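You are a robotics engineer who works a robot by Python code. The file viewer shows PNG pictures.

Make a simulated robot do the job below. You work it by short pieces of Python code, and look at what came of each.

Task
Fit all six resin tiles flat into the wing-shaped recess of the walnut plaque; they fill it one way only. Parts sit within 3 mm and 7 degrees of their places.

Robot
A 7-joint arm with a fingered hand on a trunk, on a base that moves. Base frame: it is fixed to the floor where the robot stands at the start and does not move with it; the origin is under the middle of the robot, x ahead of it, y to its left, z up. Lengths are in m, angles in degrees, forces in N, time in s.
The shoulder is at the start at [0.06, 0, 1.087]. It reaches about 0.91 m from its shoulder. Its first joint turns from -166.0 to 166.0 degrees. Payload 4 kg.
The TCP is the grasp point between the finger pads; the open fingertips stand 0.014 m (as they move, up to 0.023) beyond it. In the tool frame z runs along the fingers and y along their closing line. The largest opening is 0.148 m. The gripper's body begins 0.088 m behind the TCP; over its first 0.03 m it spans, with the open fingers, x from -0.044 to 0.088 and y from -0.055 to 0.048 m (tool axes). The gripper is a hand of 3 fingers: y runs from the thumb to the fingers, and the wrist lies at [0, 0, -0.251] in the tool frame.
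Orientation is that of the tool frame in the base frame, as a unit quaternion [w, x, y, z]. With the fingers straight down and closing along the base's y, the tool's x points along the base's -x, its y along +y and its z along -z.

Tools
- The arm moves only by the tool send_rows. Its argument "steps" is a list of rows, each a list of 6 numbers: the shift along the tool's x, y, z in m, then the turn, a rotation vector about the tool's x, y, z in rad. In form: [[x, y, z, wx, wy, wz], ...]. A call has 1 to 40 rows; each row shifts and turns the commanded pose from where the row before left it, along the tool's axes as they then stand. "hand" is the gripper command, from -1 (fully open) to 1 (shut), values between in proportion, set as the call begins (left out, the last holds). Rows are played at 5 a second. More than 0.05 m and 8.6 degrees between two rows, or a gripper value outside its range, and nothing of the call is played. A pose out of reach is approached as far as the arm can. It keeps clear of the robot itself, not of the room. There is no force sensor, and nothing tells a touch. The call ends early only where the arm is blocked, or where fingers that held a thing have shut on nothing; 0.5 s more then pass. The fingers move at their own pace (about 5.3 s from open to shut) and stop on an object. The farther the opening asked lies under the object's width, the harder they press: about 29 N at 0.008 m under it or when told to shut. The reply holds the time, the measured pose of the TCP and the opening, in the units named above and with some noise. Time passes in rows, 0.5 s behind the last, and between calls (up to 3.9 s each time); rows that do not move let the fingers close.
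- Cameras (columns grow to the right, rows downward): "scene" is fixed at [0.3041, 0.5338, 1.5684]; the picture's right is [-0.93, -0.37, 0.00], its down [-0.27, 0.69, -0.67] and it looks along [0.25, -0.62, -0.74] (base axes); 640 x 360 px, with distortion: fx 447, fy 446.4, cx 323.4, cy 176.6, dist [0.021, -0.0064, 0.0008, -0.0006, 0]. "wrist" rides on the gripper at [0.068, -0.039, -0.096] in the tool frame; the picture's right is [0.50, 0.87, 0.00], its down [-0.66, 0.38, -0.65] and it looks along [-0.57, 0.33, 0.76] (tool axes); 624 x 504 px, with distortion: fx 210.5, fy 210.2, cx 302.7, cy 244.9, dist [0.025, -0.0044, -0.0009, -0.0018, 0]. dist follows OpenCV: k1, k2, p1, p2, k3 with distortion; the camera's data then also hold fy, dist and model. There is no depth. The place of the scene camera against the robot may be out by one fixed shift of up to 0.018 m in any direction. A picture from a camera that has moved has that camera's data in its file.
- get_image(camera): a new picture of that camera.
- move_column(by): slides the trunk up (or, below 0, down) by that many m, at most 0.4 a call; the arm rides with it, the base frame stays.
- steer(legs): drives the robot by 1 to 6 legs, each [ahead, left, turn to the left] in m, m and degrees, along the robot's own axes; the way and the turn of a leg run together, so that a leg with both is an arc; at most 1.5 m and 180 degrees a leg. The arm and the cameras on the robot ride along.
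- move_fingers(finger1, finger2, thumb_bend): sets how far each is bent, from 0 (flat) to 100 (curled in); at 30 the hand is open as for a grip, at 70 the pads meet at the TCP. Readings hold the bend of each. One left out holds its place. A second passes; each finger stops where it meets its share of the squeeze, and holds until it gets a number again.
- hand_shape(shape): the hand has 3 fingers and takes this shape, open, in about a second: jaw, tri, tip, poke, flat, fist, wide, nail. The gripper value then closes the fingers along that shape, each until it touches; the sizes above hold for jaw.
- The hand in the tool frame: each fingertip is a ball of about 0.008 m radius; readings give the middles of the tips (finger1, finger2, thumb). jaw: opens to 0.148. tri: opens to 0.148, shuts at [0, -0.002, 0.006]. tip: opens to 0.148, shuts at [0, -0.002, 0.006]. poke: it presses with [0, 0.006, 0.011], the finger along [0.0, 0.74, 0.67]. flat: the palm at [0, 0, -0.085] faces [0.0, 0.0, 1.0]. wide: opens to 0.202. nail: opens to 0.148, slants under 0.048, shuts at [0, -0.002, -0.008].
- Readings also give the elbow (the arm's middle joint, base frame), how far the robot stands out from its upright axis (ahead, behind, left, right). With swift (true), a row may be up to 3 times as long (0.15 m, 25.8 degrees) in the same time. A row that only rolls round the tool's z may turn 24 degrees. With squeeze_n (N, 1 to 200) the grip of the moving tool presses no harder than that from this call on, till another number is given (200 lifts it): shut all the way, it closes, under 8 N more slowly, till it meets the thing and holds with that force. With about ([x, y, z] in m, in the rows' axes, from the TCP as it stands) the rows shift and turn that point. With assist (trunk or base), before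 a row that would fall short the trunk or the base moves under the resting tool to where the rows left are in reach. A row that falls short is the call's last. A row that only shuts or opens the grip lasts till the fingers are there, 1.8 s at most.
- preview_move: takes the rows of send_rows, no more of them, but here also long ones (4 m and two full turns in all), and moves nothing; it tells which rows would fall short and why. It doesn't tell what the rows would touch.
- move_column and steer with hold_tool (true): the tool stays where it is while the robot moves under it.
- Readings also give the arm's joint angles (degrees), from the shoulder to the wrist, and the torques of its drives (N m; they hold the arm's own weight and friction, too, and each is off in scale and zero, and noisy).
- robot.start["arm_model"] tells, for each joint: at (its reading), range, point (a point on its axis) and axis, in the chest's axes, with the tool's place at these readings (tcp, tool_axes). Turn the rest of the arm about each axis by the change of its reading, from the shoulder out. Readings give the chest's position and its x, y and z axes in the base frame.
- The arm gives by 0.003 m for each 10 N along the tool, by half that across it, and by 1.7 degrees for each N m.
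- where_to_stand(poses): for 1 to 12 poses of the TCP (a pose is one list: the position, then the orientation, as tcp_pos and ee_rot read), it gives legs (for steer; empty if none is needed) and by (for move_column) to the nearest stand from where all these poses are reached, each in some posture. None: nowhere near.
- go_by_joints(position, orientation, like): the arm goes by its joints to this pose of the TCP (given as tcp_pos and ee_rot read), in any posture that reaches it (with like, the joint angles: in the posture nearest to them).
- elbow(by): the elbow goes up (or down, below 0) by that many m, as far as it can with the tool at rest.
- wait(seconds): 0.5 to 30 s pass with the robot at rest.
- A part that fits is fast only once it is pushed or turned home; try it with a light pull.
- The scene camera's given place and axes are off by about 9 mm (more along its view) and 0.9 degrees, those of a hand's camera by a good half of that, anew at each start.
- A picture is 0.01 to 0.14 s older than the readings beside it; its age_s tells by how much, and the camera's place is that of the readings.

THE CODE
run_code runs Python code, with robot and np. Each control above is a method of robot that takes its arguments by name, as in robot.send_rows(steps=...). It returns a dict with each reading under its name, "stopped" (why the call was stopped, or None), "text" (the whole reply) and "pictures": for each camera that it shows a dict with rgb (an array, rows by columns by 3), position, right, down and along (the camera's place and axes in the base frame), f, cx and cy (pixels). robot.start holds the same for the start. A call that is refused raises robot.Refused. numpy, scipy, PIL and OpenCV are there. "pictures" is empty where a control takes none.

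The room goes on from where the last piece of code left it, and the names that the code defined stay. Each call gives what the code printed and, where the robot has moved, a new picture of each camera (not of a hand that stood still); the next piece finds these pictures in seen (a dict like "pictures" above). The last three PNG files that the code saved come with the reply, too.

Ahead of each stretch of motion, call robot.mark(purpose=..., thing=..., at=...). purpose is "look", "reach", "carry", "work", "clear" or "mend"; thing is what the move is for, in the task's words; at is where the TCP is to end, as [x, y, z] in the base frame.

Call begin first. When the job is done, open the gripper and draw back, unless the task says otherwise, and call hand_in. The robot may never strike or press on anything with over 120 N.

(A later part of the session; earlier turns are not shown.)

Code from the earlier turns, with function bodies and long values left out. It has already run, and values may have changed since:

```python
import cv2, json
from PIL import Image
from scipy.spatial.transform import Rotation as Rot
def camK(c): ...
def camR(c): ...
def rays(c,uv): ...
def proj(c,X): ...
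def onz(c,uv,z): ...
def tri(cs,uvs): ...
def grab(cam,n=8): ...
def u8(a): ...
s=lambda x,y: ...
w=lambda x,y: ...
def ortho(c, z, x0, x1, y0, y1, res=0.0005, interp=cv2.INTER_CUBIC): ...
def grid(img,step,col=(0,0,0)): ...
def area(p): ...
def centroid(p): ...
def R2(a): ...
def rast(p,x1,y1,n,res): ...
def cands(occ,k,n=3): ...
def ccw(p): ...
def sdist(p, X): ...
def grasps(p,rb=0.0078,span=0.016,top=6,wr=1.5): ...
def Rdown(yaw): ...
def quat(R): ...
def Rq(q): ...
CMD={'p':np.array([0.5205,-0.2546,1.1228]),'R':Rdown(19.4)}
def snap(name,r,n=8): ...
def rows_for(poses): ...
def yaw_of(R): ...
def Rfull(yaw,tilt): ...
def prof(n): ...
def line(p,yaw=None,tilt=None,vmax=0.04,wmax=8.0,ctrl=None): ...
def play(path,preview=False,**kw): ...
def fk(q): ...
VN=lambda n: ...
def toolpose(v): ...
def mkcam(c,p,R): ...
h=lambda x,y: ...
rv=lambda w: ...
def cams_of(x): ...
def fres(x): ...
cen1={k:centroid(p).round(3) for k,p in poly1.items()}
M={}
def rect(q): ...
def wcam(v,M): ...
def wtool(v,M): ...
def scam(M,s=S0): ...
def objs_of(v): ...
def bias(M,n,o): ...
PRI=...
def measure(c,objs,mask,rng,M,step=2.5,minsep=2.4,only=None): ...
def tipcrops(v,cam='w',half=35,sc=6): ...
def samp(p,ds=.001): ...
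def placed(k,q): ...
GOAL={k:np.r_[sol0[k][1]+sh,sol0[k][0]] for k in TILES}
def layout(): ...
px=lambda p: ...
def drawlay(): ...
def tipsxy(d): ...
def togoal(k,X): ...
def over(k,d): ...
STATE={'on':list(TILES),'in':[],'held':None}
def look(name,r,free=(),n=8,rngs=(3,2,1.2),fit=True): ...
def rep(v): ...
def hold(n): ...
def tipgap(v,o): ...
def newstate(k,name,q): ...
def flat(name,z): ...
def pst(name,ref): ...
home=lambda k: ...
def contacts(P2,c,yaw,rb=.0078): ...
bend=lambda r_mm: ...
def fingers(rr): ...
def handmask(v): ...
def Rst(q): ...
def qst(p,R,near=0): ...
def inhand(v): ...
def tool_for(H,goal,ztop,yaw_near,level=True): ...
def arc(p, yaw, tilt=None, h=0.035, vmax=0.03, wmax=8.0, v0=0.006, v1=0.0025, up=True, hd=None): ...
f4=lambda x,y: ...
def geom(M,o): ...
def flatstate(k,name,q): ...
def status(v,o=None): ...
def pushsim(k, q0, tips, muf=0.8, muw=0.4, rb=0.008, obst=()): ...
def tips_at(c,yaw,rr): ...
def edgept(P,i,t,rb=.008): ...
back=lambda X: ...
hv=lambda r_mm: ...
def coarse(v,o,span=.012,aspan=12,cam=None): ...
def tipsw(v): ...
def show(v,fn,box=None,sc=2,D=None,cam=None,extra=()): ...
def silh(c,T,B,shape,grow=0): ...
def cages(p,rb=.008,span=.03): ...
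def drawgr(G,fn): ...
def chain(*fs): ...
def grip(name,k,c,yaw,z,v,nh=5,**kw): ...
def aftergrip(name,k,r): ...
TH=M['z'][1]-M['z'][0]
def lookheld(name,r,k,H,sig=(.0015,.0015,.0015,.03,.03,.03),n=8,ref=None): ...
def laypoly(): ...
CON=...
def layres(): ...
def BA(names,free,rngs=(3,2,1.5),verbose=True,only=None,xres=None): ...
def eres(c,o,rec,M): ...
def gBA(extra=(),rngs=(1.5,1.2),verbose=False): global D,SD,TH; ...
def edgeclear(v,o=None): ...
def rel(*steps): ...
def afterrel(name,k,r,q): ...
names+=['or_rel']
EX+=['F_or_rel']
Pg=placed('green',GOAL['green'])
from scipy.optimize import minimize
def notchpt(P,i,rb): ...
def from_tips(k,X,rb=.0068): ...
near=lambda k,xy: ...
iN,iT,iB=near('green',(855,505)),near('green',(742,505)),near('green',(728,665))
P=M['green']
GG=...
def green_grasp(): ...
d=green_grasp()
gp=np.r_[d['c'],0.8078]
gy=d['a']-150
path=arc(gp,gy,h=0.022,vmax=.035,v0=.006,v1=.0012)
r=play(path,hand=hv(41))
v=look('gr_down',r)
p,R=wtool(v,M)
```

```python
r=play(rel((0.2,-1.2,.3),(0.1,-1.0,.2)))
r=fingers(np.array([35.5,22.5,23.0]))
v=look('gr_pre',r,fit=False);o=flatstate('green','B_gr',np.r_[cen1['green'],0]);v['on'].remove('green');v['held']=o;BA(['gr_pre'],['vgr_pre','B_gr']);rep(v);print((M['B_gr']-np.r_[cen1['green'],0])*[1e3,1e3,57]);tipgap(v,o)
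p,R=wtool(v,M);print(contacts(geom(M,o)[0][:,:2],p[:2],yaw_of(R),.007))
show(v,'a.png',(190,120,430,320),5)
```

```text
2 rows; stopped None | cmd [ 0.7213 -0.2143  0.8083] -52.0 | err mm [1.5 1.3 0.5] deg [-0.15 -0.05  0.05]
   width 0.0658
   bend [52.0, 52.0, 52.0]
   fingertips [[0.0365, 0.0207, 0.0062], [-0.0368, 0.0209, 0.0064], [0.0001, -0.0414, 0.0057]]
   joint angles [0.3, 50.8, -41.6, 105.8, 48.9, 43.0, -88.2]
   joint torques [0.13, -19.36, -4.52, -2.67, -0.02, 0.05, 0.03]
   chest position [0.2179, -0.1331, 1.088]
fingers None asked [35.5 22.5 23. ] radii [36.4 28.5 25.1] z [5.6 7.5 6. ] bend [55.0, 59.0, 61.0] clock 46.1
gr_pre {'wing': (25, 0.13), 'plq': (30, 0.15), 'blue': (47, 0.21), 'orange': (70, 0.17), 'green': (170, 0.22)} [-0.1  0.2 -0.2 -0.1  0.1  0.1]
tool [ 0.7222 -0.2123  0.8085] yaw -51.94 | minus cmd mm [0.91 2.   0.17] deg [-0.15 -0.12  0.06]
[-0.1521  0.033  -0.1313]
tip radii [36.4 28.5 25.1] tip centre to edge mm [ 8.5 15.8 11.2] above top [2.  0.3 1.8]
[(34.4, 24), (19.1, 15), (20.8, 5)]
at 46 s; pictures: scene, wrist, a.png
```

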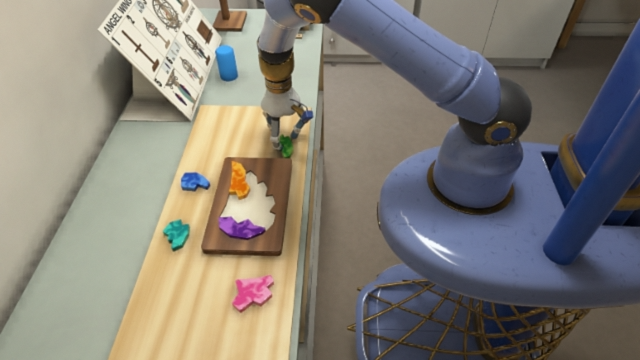

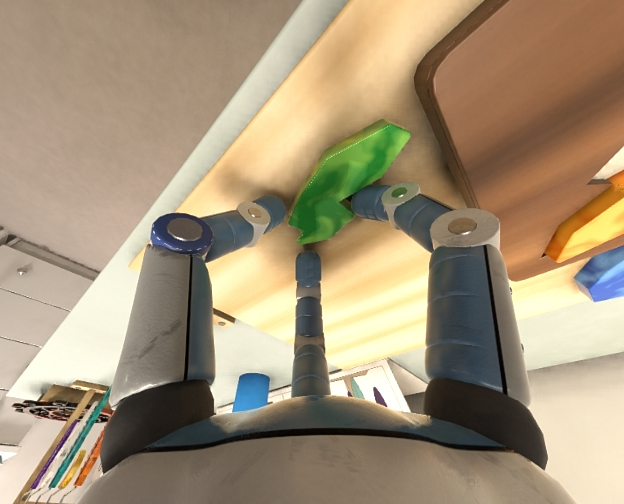

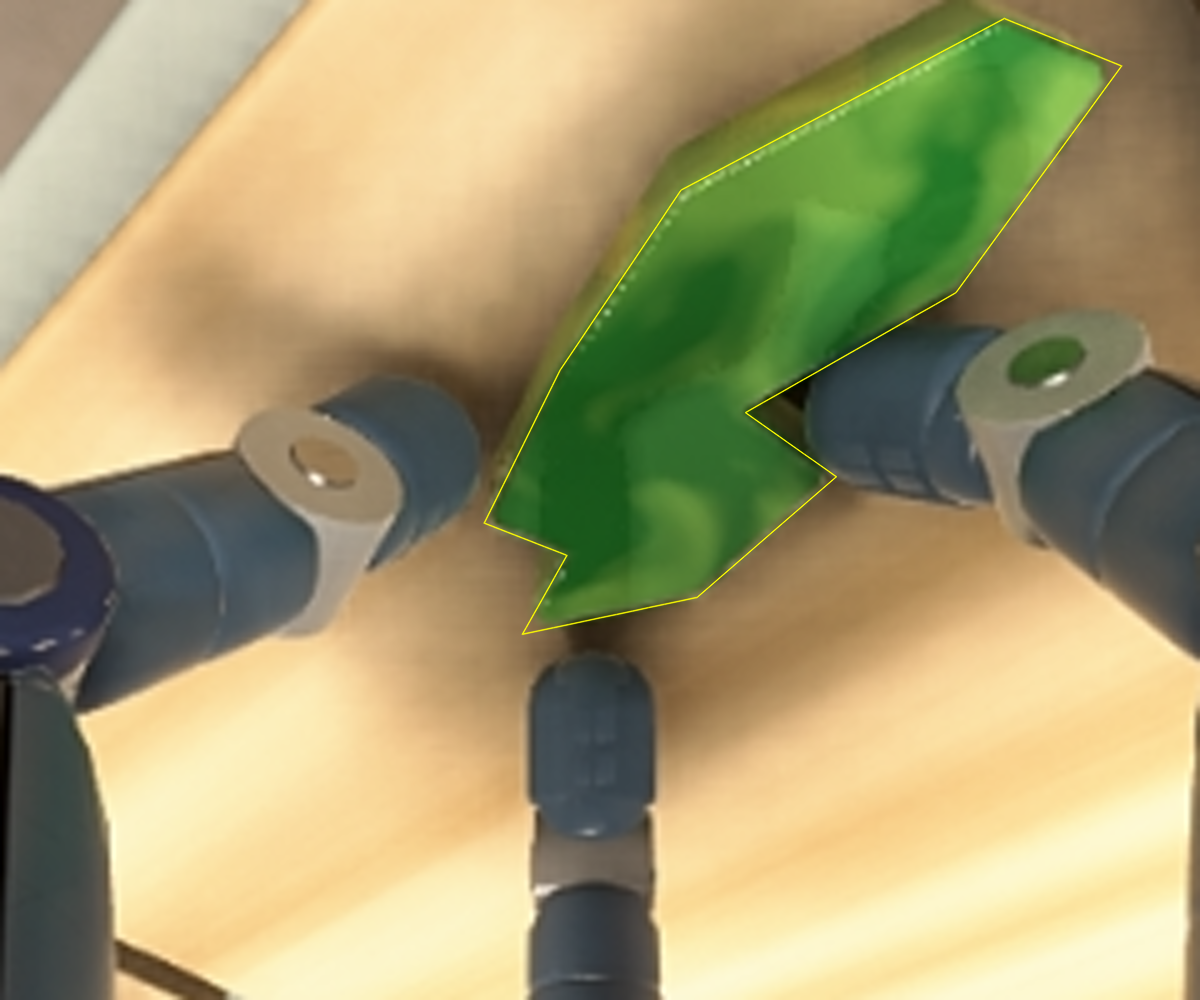

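```python
r=fingers(np.array([30.5,13.5,15.0]))
v=aftergrip('gr_grip','green',r)
```

```text
fingers None asked [30.5 13.5 15. ] radii [33.5 21.5 15.8] z [6.1 7.3 5.6] bend [56.0, 62.0, 66.0] clock 47.4
gr_grip {'wing': (25, 0.11), 'plq': (31, 0.14), 'blue': (47, 0.18), 'orange': (73, 0.18), 'green': (148, 0.31)} [-0.1  0.2 -0.1  0.1 -0.2  0.1]
tool [ 0.7223 -0.2124  0.8088] yaw -51.94 | minus cmd mm [0.94 1.88 0.55] deg [-0.15 -0.17  0.06]
gr_grip_h mm [2.49 0.34 0.23] deg [-0.15  0.43  1.86]
tip radii [33.5 21.5 15.8] tip centre to edge mm [5.6 6.3 4.9] above top [1.7 0.8 2.2]
at 47 s; pictures: scene, wrist, a.png
```

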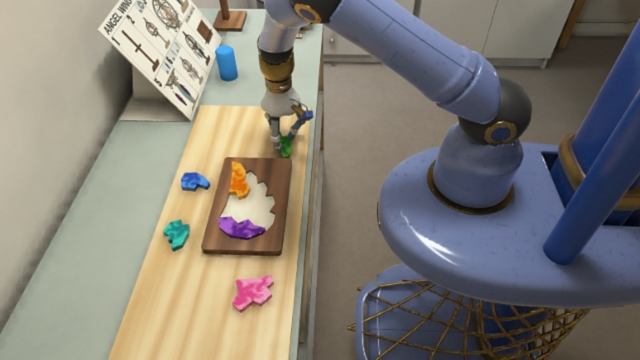

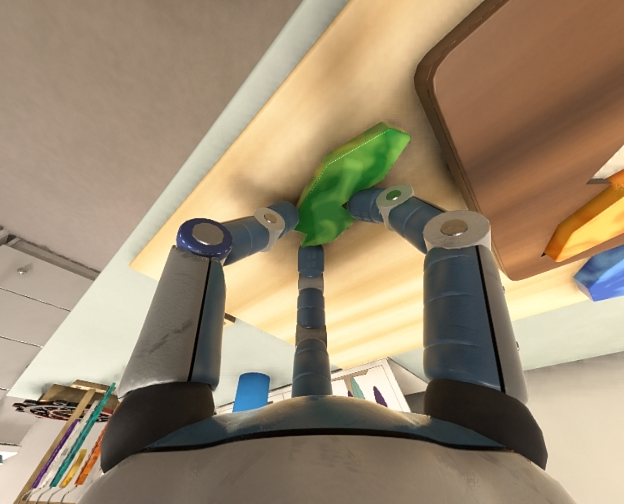

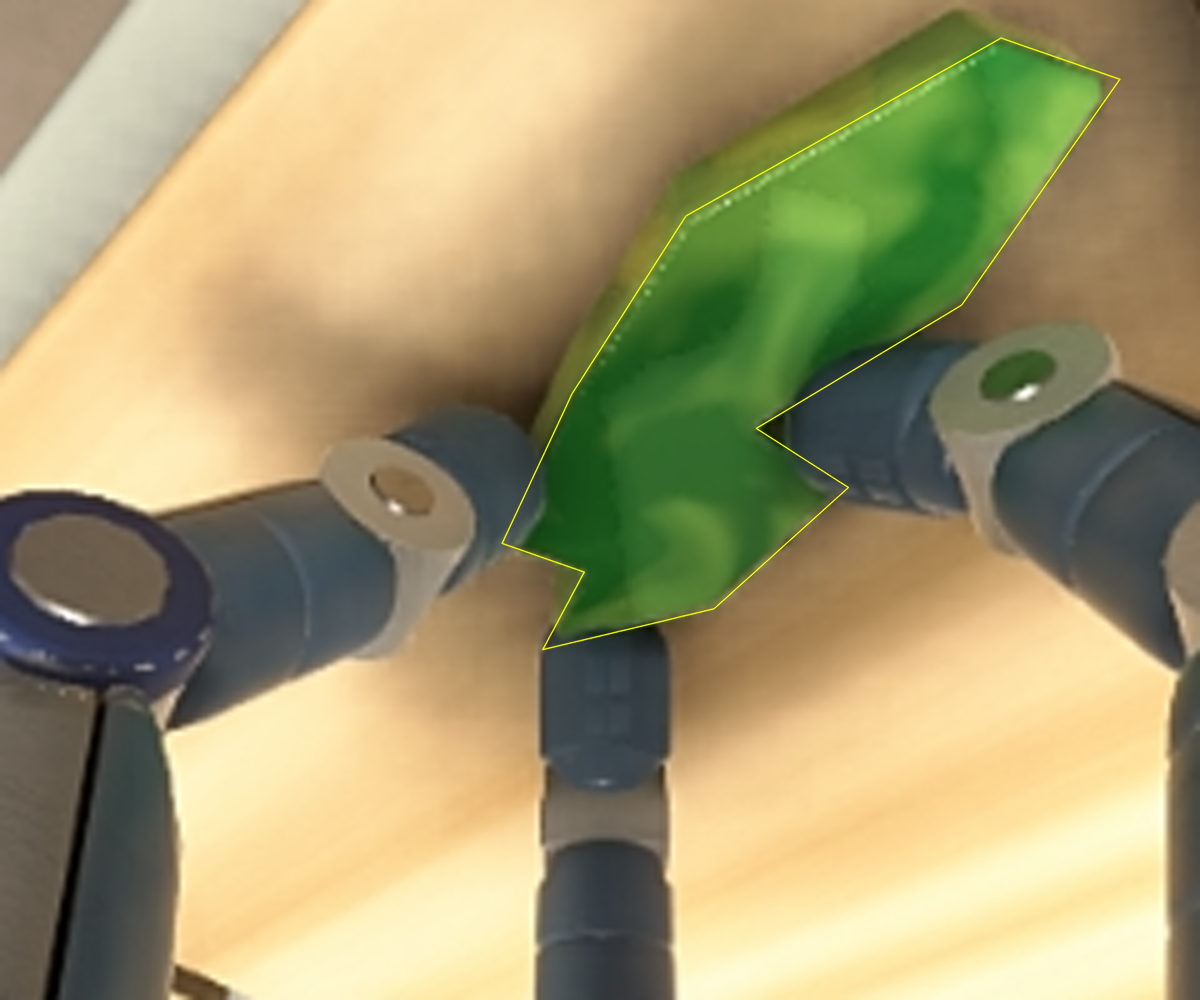

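```python
H0=inhand(v)
tp,ty,tt=tool_for(H0,GOAL['green'],M['z'][3]+TH+.002,-210)
robot.mark(purpose='carry',thing='green resin tile',at=[float(a) for a in tp])
r=play(rel((0,0,2),(0,0,3),(0,0,3),(0,0,2)))
v0=v;v=lookheld('gr_up',r,'green',H0)
def flow(v0,v1):
    c=wcam(v0,M);T=geom(M,v0['held'])[0];uv=proj(c,T);m=np.zeros((504,624),np.uint8);cv2.fillPoly(m,[np.round(uv).astype(np.int32)],1)
    a,b=[u8(x['w']['rgb'][120:320,190:430]) for x in(v0,v1)]
    Image.fromarray(np.hstack([a,b])).resize((1440,600),Image.BICUBIC).save('b.png')
flow(v0,v)
```

```text
4 rows; stopped None | cmd [ 0.7213 -0.2143  0.8183] -52.0 | err mm [-0.7  0.7  0. ] deg [-0.05 -0.1   0.05]
   width 0.029
   bend [56.0, 62.0, 66.0]
   fingertips [[0.0286, 0.0181, 0.0068], [-0.0173, 0.0131, 0.0086], [-0.0003, -0.0145, 0.0058]]
   joint angles [-0.2, 49.6, -42.5, 106.0, 47.8, 43.8, -87.6]
   joint torques [-0.17, -19.01, -4.52, -2.65, -0.05, 0.12, 0.05]
   chest position [0.2179, -0.133, 1.088]
gr_up {'wing': (36, 0.12), 'plq': (33, 0.16), 'blue': (59, 0.22), 'orange': (94, 0.18)} [ 0.5  0.3  0.5  0.1  0.4 -0.7]
tool [ 0.7217 -0.2128  0.819 ] yaw -51.93 | minus cmd mm [0.38 1.54 0.66] deg [-0.12 -0.16  0.07]
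gr_up {'green': (144, 0.19)} [ 0.5  0.3  0.5  0.1  0.4 -0.7]
slip: gr_up_h mm [ 0.44  0.53 -0.1 ] deg [-2.42  3.6   0.39]
  sd [0.13 0.19 0.26 0.8  0.48 0.42]
tip radii [33.8 21.7 14.5] tip centre to edge mm [6.1 6.2 4.5] above top [2.4 0.3 1.3]
green vs goal: xy mm [  -2.86 -150.3 ] yaw 160.64 tilt [-2.54  4.03] bottom over floor mm -6.3 -3.3 | clear: wall -148.39 {'purple': 205.46, 'orange': 102.77}
at 48 s; pictures: scene, wrist, a.png, b.png
```

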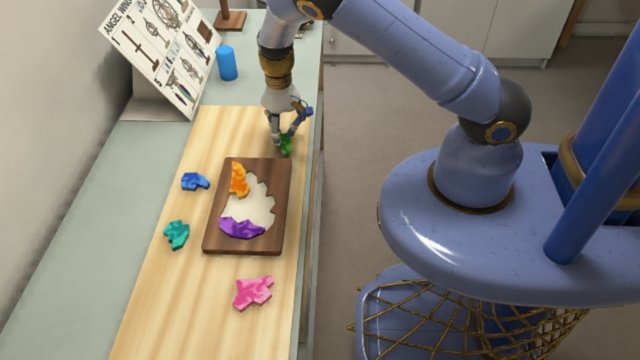

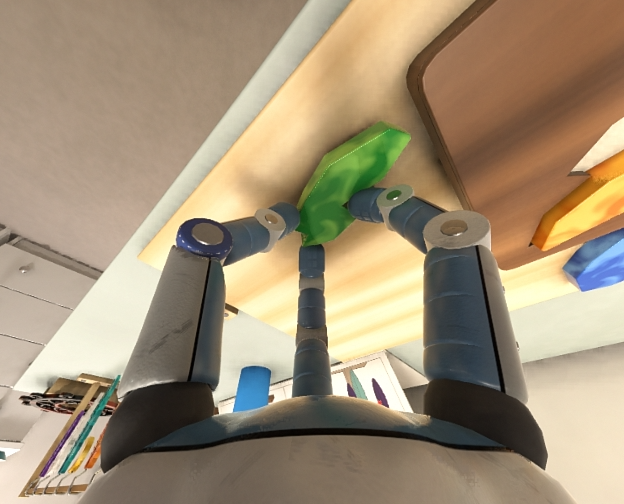

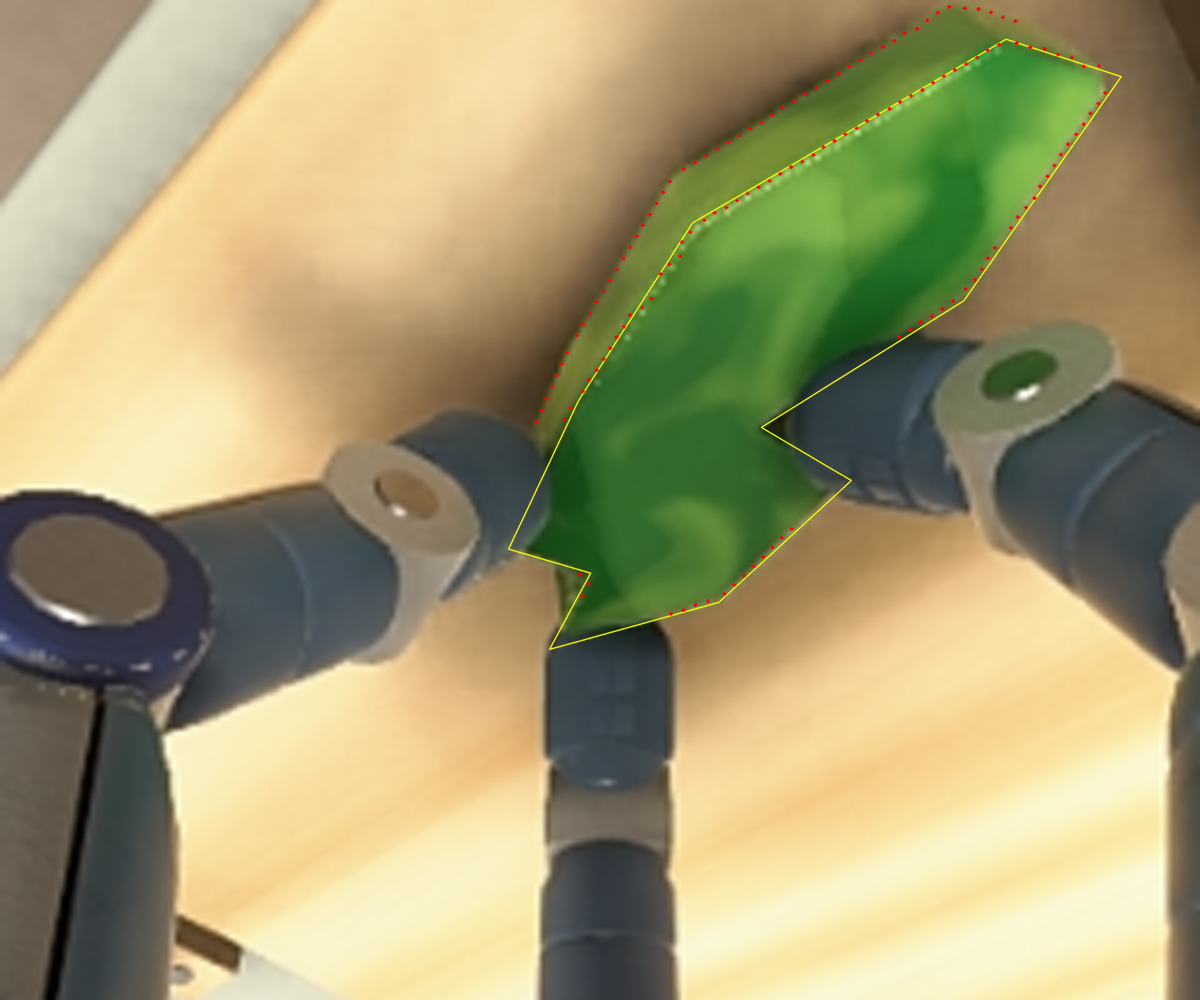

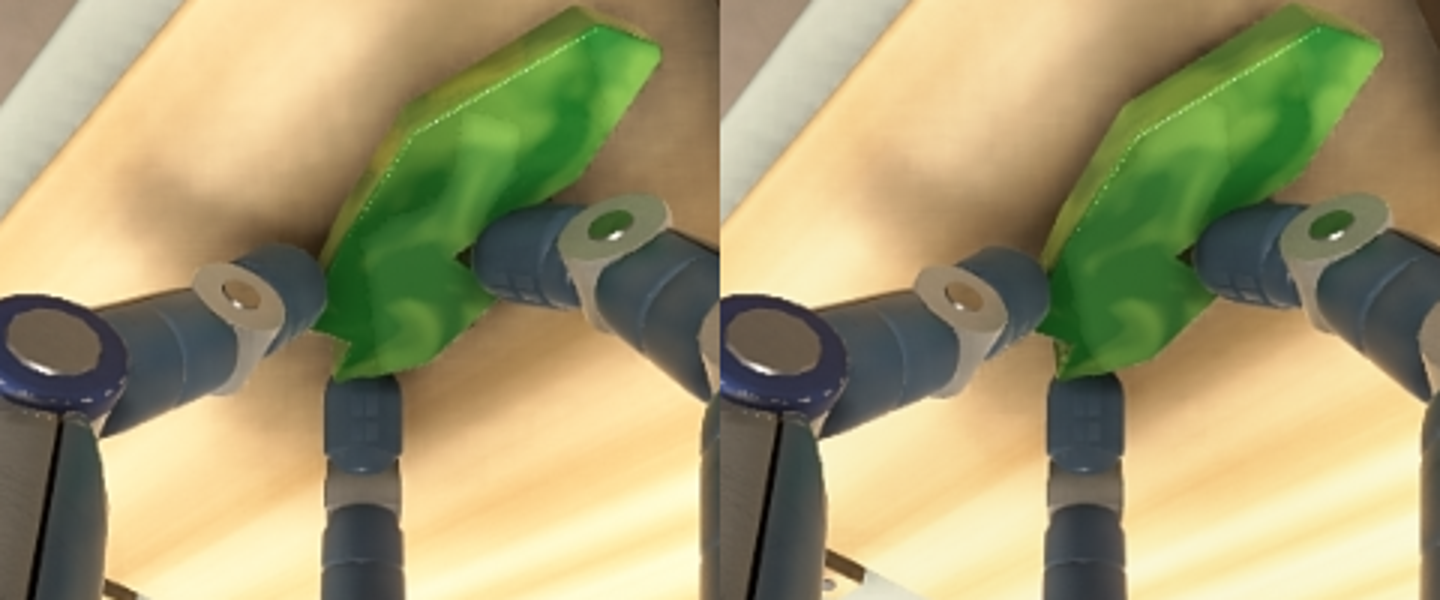

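```python
v0=v;v=lookheld('gr_up2',r,'green',inhand(v0));flow(v0,v)
```

```text
gr_up2 {'wing': (36, 0.11), 'plq': (33, 0.16), 'blue': (59, 0.22), 'orange': (94, 0.18)} [ 0.5  0.3  0.5  0.1  0.4 -0.6]
tool [ 0.7217 -0.2128  0.819 ] yaw -51.93 | minus cmd mm [0.38 1.54 0.67] deg [-0.12 -0.16  0.07]
gr_up2 {'green': (145, 0.14)} [ 0.5  0.3  0.5  0.1  0.4 -0.6]
slip: gr_up2_h mm [0.03 0.12 0.09] deg [-0.79  0.51 -0.11]
  sd [0.13 0.18 0.27 0.77 0.47 0.42]
tip radii [33.8 21.7 14.5] tip centre to edge mm [6.  6.2 4.6] above top [2.5 0.  0.9]
green vs goal: xy mm [  -2.83 -150.18] yaw 160.53 tilt [-3.32  4.54] bottom over floor mm -6.5 -3.0 | clear: wall -148.46 {'purple': 205.49, 'orange': 102.81}
at 48 s; pictures: a.png, b.png
```

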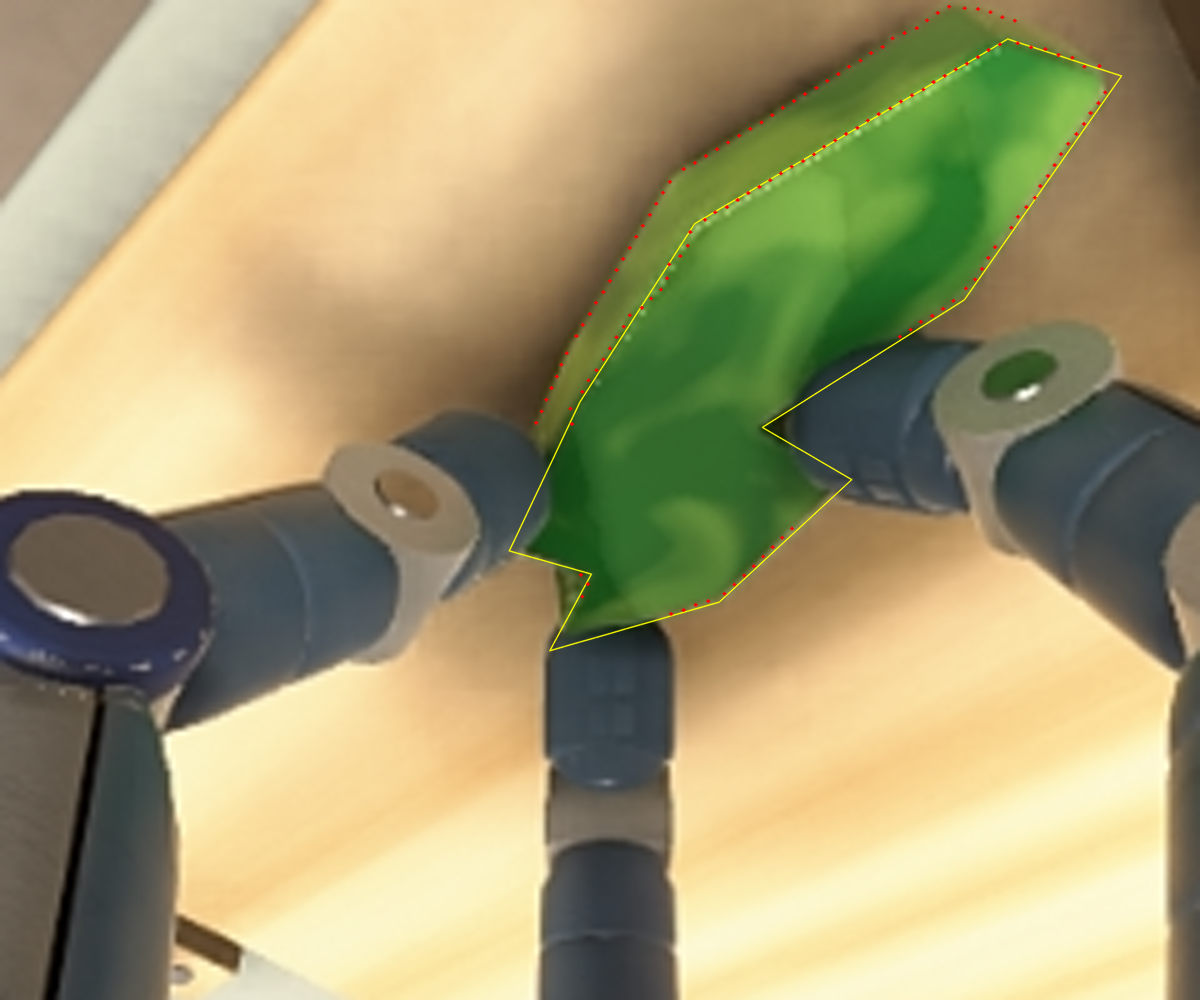

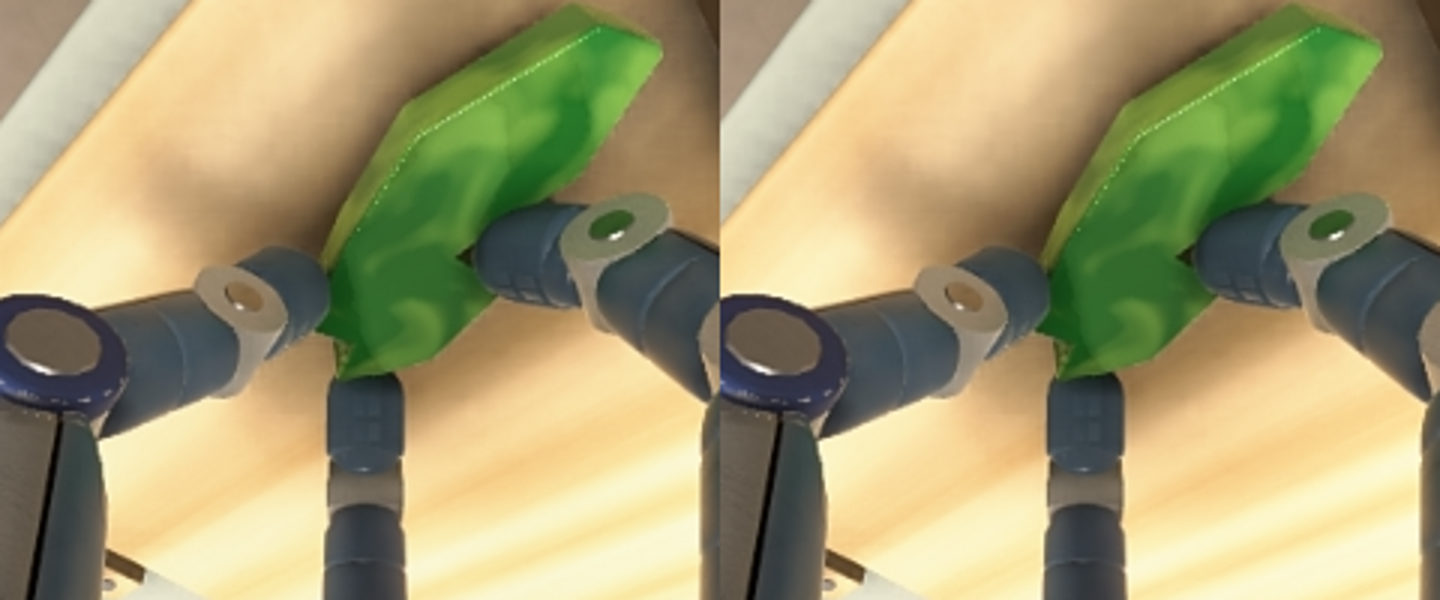

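```python
r=robot.wait(seconds=0.8);print(r['fingertips'],r['bend'])
v0=v;v=lookheld('gr_up3',r,'green',inhand(v0));flow(v0,v)
```

```text
[[0.0286, 0.0181, 0.0068], [-0.0173, 0.0131, 0.0086], [-0.0003, -0.0145, 0.0058]] [56.0, 62.0, 66.0]
gr_up3 {'wing': (36, 0.12), 'plq': (32, 0.21), 'blue': (59, 0.21), 'orange': (95, 0.17)} [ 0.5  0.3  0.3 -0.   0.6 -0.6]
tool [ 0.7216 -0.2128  0.8187] yaw -51.93 | minus cmd mm [0.25 1.47 0.4 ] deg [-0.16 -0.13  0.07]
gr_up3 {'green': (143, 0.14)} [ 0.5  0.3  0.3 -0.   0.6 -0.6]
slip: gr_up3_h mm [ 0.01 -0.02  0.03] deg [0.05 0.1  0.07]
  sd [0.12 0.18 0.27 0.77 0.47 0.42]
tip radii [33.8 21.7 14.5] tip centre to edge mm [6.  6.2 4.6] above top [2.5 0.1 0.9]
green vs goal: xy mm [  -2.96 -150.27] yaw 160.6 tilt [-3.32  4.67] bottom over floor mm -6.7 -3.2 | clear: wall -148.56 {'purple': 205.59, 'orange': 103.02}
at 49 s; pictures: scene, wrist, a.png, b.png
```

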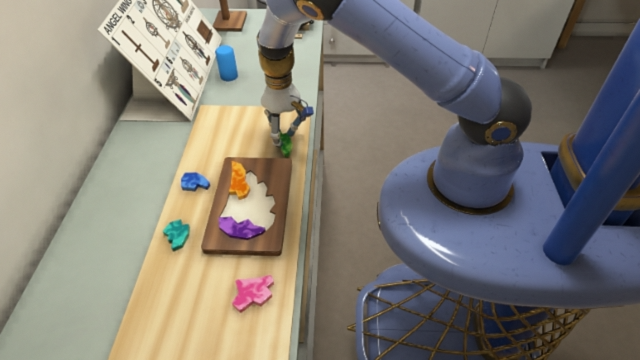

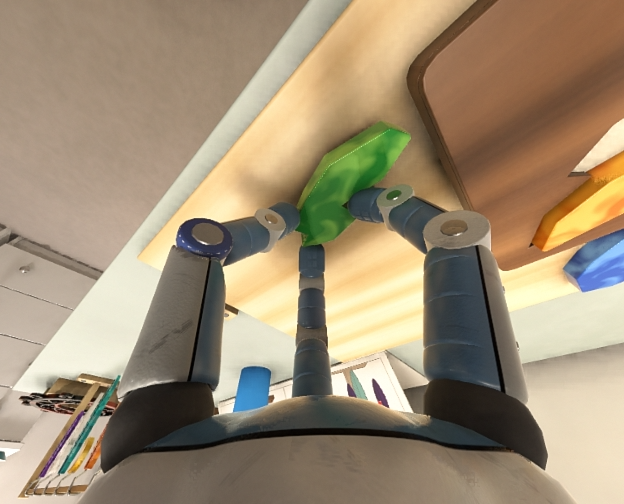

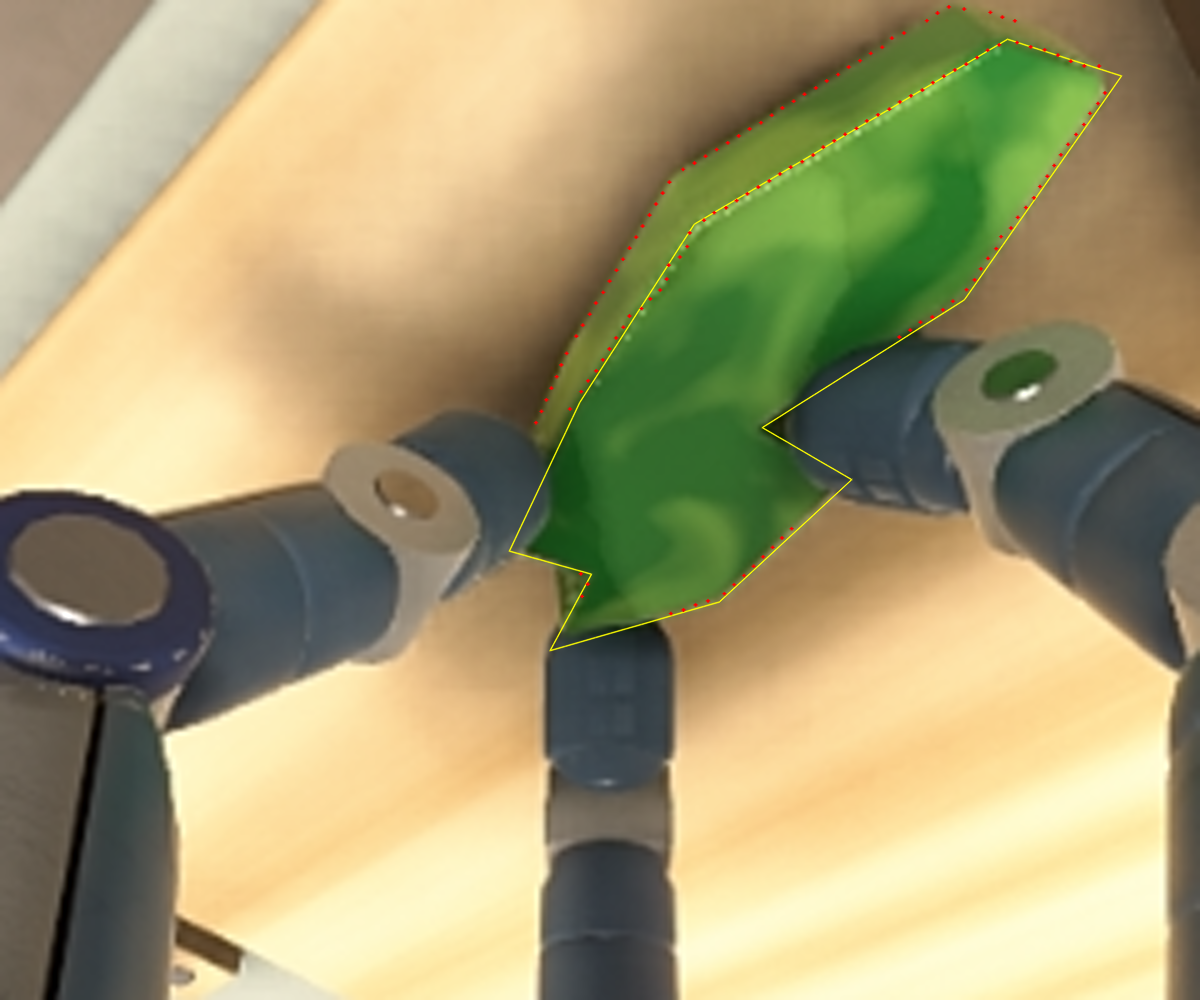

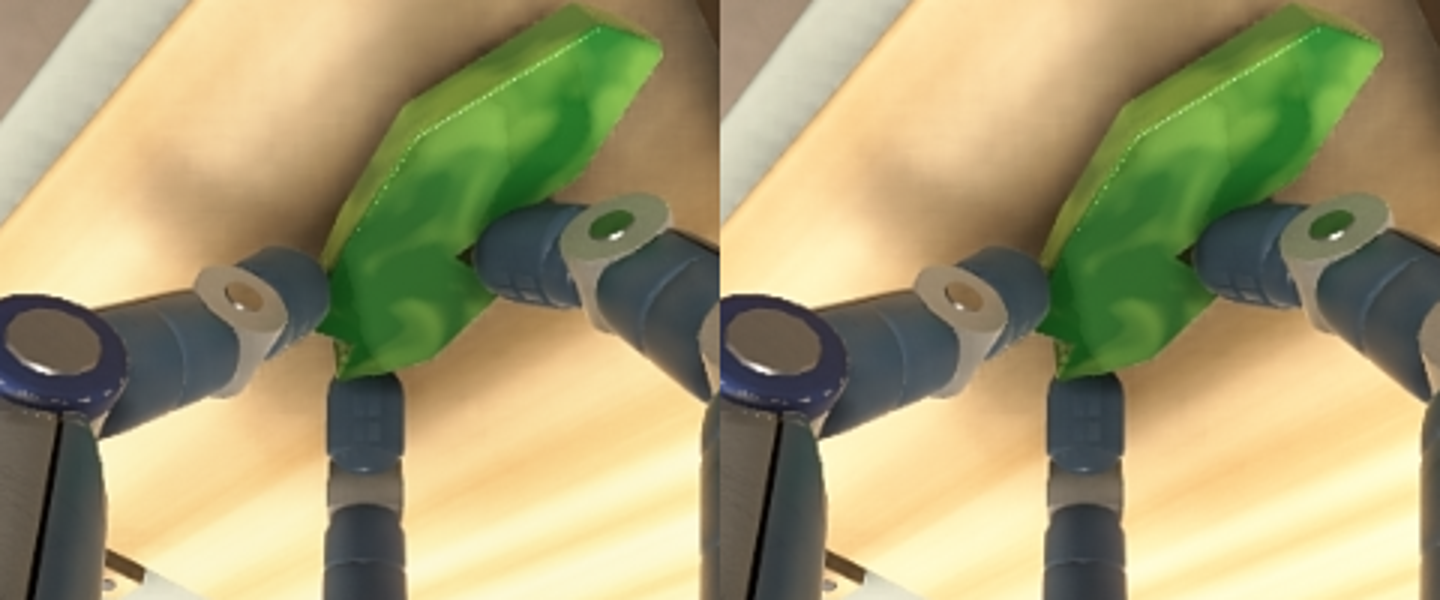

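```python
H=inhand(v)
tp,ty,tt=tool_for(H,GOAL['green'],M['z'][3]+2*TH+0.0035,-210);print(tp,ty,np.degrees(tt))
path=arc(tp,ty,tt,h=0.012,v1=.0015,vmax=.025,wmax=8.4)
print(np.array([np.r_[p,y] for p,y,t in path]));print(play(path,preview=True))
r=play(path)
v0=v;v=lookheld('gr_hov',r,'green',H,sig=(.001,.001,.0005,.015,.015,.02));edgeclear(v)
show(v,'b.png',None,2)
```

```text
[ 0.6943 -0.0264  0.8398] -212.53749215624293 [-5.725  -0.4787 -0.    ]
[[   0.7213   -0.2143    0.8264  -52.    ]
 [   0.7213   -0.2143    0.8392  -52.    ]
 [   0.7203   -0.2072    0.8493  -58.0678]
 [   0.719    -0.1977    0.8515  -66.1766]
 [   0.7176   -0.1883    0.8518  -74.22  ]
 [   0.7162   -0.1789    0.8518  -82.2652]
 [   0.7149   -0.1693    0.8518  -90.4285]
 [   0.7135   -0.16      0.8518  -98.4201]
 [   0.7122   -0.1505    0.8518 -106.4863]
 [   0.7108   -0.1411    0.8518 -114.5028]
 [   0.7094   -0.1316    0.8518 -122.6894]
 [   0.7081   -0.1223    0.8518 -130.6418]
 [   0.7067   -0.1127    0.8518 -138.7707]
 [   0.7054   -0.1033    0.8518 -146.8402]
 [   0.704    -0.0938    0.8517 -154.9328]
 [   0.7026   -0.0844    0.8515 -162.9592]
 [   0.7013   -0.0749    0.8512 -171.1094]
 [   0.6999   -0.0656    0.8508 -179.0843]
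 [   0.6986   -0.056     0.8503 -187.209 ]
 [   0.6972   -0.0466    0.8495 -195.3176]
 [   0.6958   -0.0371    0.8483 -203.3581]
 [   0.6947   -0.0291    0.8466 -210.228 ]
 [   0.6943   -0.0264    0.8426 -212.5375]
 [   0.6943   -0.0264    0.8398 -212.5375]]
every row is in reach
fingertips at the last pose, as now bent (base frame): [[0.709, -0.057, 0.835], [0.672, -0.028, 0.833], [0.702, -0.014, 0.833]]
24 rows; stopped None | cmd [ 0.6943 -0.0264  0.8398] -212.54 | err mm [0.1 2.1 0.6] deg [ 0.02 -0.24  0.1 ]
   width 0.029
   bend [56.0, 62.0, 66.0]
   fingertips [[0.0286, 0.0181, 0.0068], [-0.0173, 0.0131, 0.0086], [-0.0003, -0.0145, 0.0058]]
   joint angles [-43.8, 67.4, -72.2, 108.0, 66.4, 67.2, 87.1]
   joint torques [0.2, -18.15, -7.39, -1.46, 0.0, -0.07, -0.02]
   chest position [0.2193, -0.134, 1.0865]
gr_hov {'wing': (64, 0.18), 'plq': (87, 0.23), 'pink': (85, 0.21), 'purple': (81, 0.22), 'orange': (233, 0.52)} [ 0.5 -0.7 -0.4  0.5 -0.4 -2.2]
tool [ 0.6955 -0.0253  0.8405] yaw 147.46 | minus cmd mm [1.16 1.05 0.77] deg [ 0.09 -0.22 -0.  ]
gr_hov {'green': (146, 0.17)} [ 0.5 -0.7 -0.4  0.5 -0.4 -2.2]
slip: gr_hov_h mm [-0.07  0.15  0.34] deg [ 0.24 -0.73  0.46]
  sd [0.13 0.15 0.21 0.59 0.37 0.33]
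tip radii [33.8 21.7 14.5] tip centre to edge mm [6.  5.9 4.7] above top [2.3 0.6 0.2]
green vs goal: xy mm [1.12 1.22] yaw 0.46 tilt [ 0.33 -0.95] bottom over floor mm 17.1 18.0 | clear: wall -0.69 {'purple': 72.19, 'orange': -1.51}
  edges (other, outward azimuth, clearance at ends): [('orange', 58, -1.4, -1.5), ('orange', 27, -1.3, -1.5), ('wing', -36, -0.1, -0.0), ('wing', -146, 2.2, 2.3), ('wing', -115, 2.2, 2.4), ('wing', -18, -0.7, -0.6), ('wing', -164, 1.7, 1.9), ('wing', -129, 2.0, 2.1)]
at 54 s; pictures: scene, wrist, a.png, b.png
```

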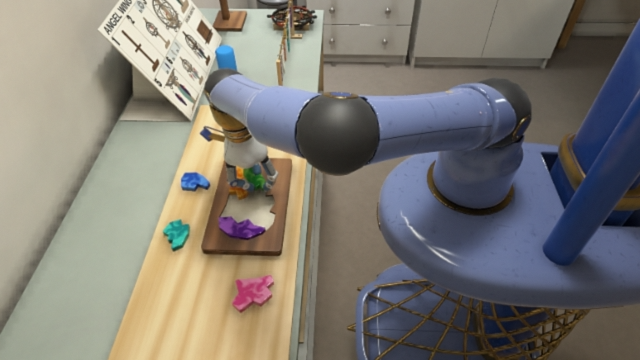

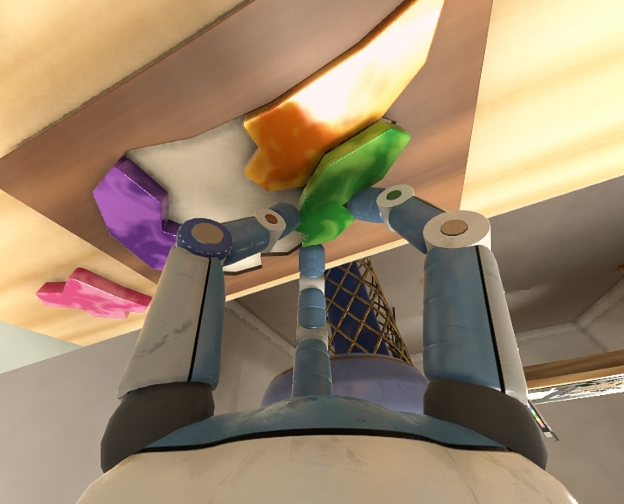

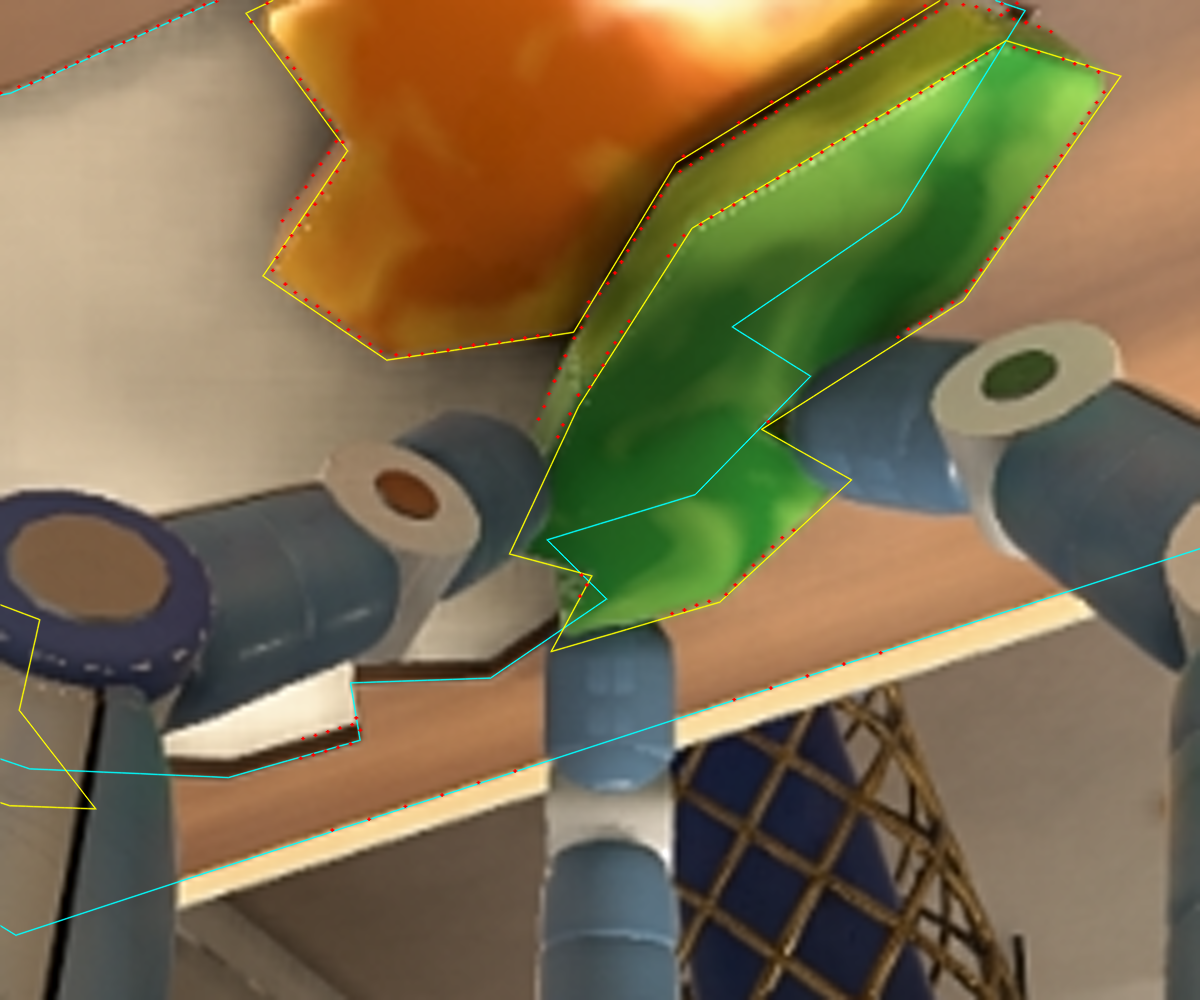

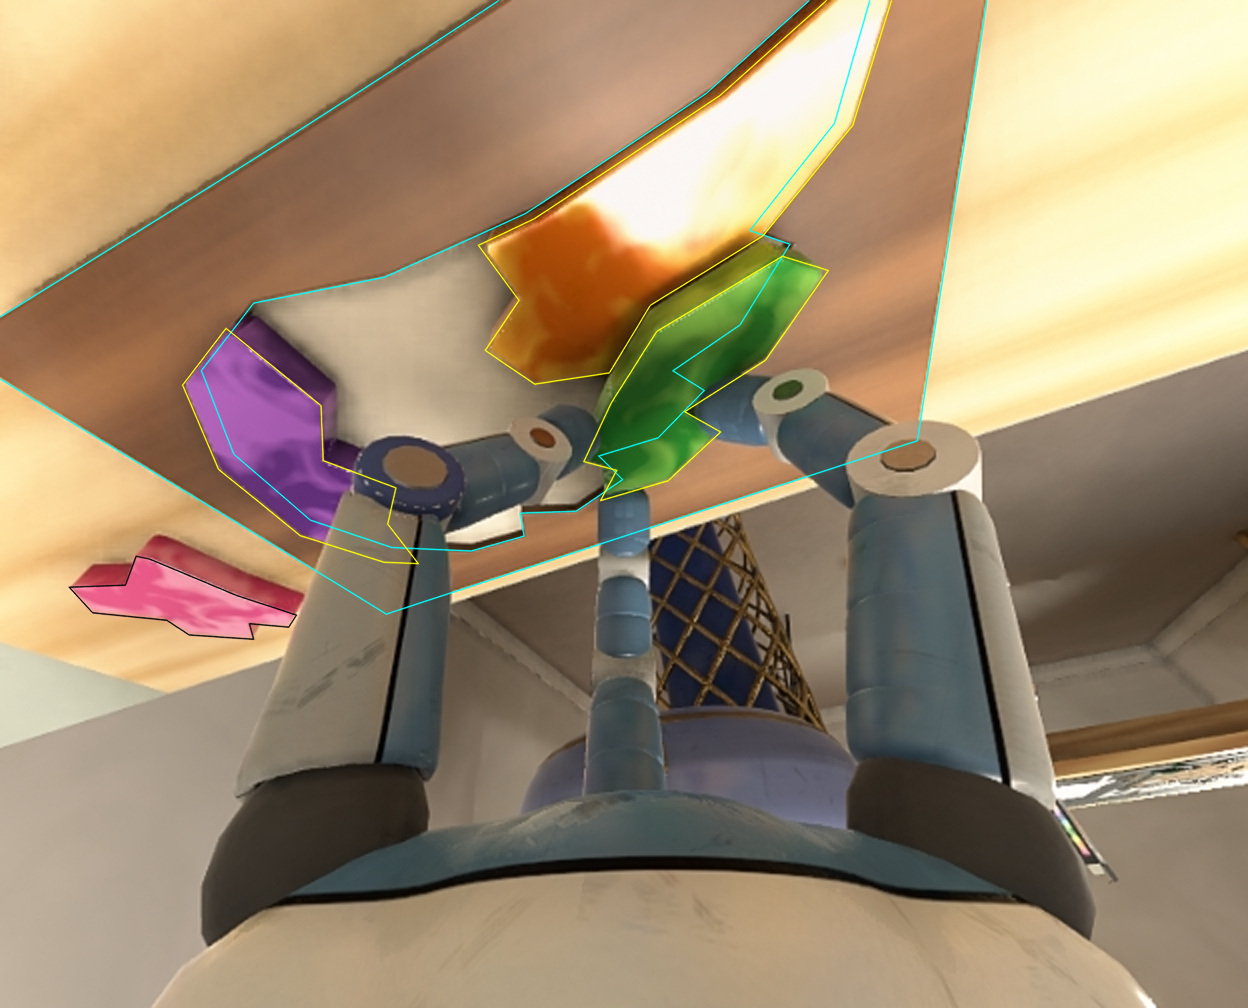

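```python
names+=['gr_hov'];EX+=['gr_hov_h'];gBA(EX);status(v);edgeclear(v)
for o in v['in']:status(v,o)
from scipy.optimize import linprog
def clears(k,B,v):
    Q={j[0]:geom(M,j)[0][:,:2] for j in v['in'] if j[0]!=k};Q['wing']=M['wing'];Q[k]=B;out=[];who=[]
    for a,i,t,j,m in CON:
        if k in(a,j) and a in Q and j in Q:
            P,W=Q[a],Q[j];X=P[i]+t*(P[(i+1)%len(P)]-P[i])-W[m];f=W[(m+1)%len(W)]-W[m];out.append((X[0]*f[1]-X[1]*f[0])/np.hypot(*f)*(-1 if j=='wing' else 1));who.append(j=='wing')
    return np.array(out),np.array(who)
def bestpose(k,v,lim=.0008,wall=0):
    c0,w=clears(k,placed(k,GOAL[k]),v);J=np.array([(clears(k,placed(k,GOAL[k]+e*1e-6),v)[0]-c0)/1e-6 for e in np.eye(3)]).T;c0=c0-wall*w
    f=lambda x:np.log(np.exp(-(c0+J@(x*[1e-3,1e-3,.03]))/.00012).sum())*.12+.1*(x@x)*(.0008/lim)**2
    x=minimize(f,np.zeros(3)).x*[1e-3,1e-3,.03];c=c0+wall*w+J@x;print('best',x*[1e3,1e3,57.3],'min clear wall',c[w].min()*1e3,'tiles',c[~w].min()*1e3);return GOAL[k]+x
def towards(v,g,zb,n,level=False,nlat=None):
    # bring the held tile's bottom face to planar pose g, zb over the floor; sideways part first
    p,R=wtool(v,M);q=M[v['held'][1]];Rt=Rst(q);b=q[:3]-Rt[:,2]*TH;dy=(g[2]-q[5]+np.pi)%(2*np.pi)-np.pi
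    dR=rv([0,0,g[2]])@Rt.T if level else rv([0,0,dy]);dl=np.r_[g[:2],M['z'][3]+zb]+dR@(p-b)-p
    y1=CMD['yaw']+np.degrees(dy);t1=Rot.from_matrix(Rdown(y1).T@dR@CMD['R']).as_rotvec();print('move mm',dl*1e3,'deg',np.degrees(dy))
    sz=prof(n);nlat=nlat or max(1,n//3);sl=np.r_[prof(nlat),np.ones(n-nlat)]
    return [(CMD['p']+dl*[a,a,z],CMD['yaw']+a*(y1-CMD['yaw']),CMD['tilt']+a*(t1-CMD['tilt'])) for a,z in zip(sl,sz)]
SIG=(.0007,.0007,.0004,.01,.01,.015)
g=bestpose('green',v)
r=play(towards(v,g,.0062,8,nlat=2))
v0=v;v=lookheld('gr_mid',r,'green',inhand(v0),sig=SIG);edgeclear(v);flow(v0,v)
```

```text
z [787.53 800.44 807.08 802.47]; he [-1.28 -1.09  0.56  1.96  1.55  5.76]; plq [700.4    1.92 342.83  79.86 130.03]; gap [0.28 0.79]; bev [0.88 0.08 0.46 0.14]; pbev [ 0.65  0.53  0.54  0.    0.73  0.41  0.31 -0.  ]; bias [ 0.11  0.06 -0.16  0.09 -0.03 -0.15]; layres 0.7
green vs goal: xy mm [1.16 1.26] yaw 0.43 tilt [ 0.43 -0.95] bottom over floor mm 17.1 18.0 | clear: wall -0.74 {'purple': 72.19, 'orange': -1.46}
  edges (other, outward azimuth, clearance at ends): [('orange', 58, -1.3, -1.5), ('orange', 27, -1.3, -1.5), ('wing', -36, -0.2, -0.1), ('wing', -145, 2.2, 2.4), ('wing', -115, 2.3, 2.4), ('wing', -18, -0.7, -0.7), ('wing', -164, 1.8, 1.9), ('wing', -129, 2.0, 2.2)]
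purple vs goal: xy mm [0.1 0.6] yaw -0.09 tilt [] bottom over floor mm 0.0 0.0 | clear: wall -0.31 {'orange': 54.33}
orange vs goal: xy mm [ 0.01 -0.31] yaw 0.01 tilt [] bottom over floor mm 0.0 0.0 | clear: wall -0.0 {'purple': 54.71}
best [-0.0135  0.2816 -0.1499] min clear wall 0.3543054179321731 tiles 0.2776943745722064
move mm [ -1.2281  -0.8946 -11.3989] deg -0.584777192753774
8 rows; stopped None | cmd [ 0.6931 -0.0273  0.8284] -213.12 | err mm [ 1.   0.8 -1.1] deg [-0.07 -0.12  0.21]
   width 0.029
   bend [56.0, 62.0, 66.0]
   fingertips [[0.0286, 0.0181, 0.0068], [-0.0173, 0.0131, 0.0086], [-0.0003, -0.0145, 0.0058]]
   joint angles [-43.3, 68.2, -70.8, 108.3, 67.6, 66.0, 87.0]
   joint torques [0.12, -18.17, -7.46, -1.55, -0.06, -0.03, -0.01]
   chest position [0.2192, -0.1339, 1.0865]
gr_mid {'wing': (78, 0.17), 'plq': (92, 0.16), 'pink': (94, 0.22), 'purple': (87, 0.25), 'orange': (235, 0.41)} [-0.4  0.6  0.2  0.7 -0.8 -0.9]
tool [ 0.6938 -0.0256  0.8285] yaw 147.04 | minus cmd mm [0.7  1.67 0.13] deg [ 0.08 -0.19  0.17]
gr_mid {'green': (101, 0.15)} [-0.4  0.6  0.2  0.7 -0.8 -0.9]
slip: gr_mid_h mm [-0.01  0.07 -0.04] deg [ 0.05  0.28 -0.37]
  sd [0.15 0.18 0.27 0.45 0.36 0.3 ]
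tip radii [33.8 21.7 14.5] tip centre to edge mm [6.  6.1 4.6] above top [2.6 0.7 0.4]
green vs goal: xy mm [-0.47  0.57] yaw -0.39 tilt [ 0.47 -0.66] bottom over floor mm 5.2 5.8 | clear: wall 0.22 {'purple': 72.24, 'orange': 0.09}
  edges (other, outward azimuth, clearance at ends): [('orange', 58, 0.1, 0.2), ('orange', 27, 0.7, 0.9), ('wing', -37, 1.1, 1.0), ('wing', -146, 0.4, 0.2), ('wing', -115, 0.6, 0.5), ('wing', -19, 1.0, 0.9), ('wing', -165, 0.4, 0.2), ('wing', -130, 0.7, 0.6)]
at 56 s; pictures: scene, wrist, a.png, b.png
```

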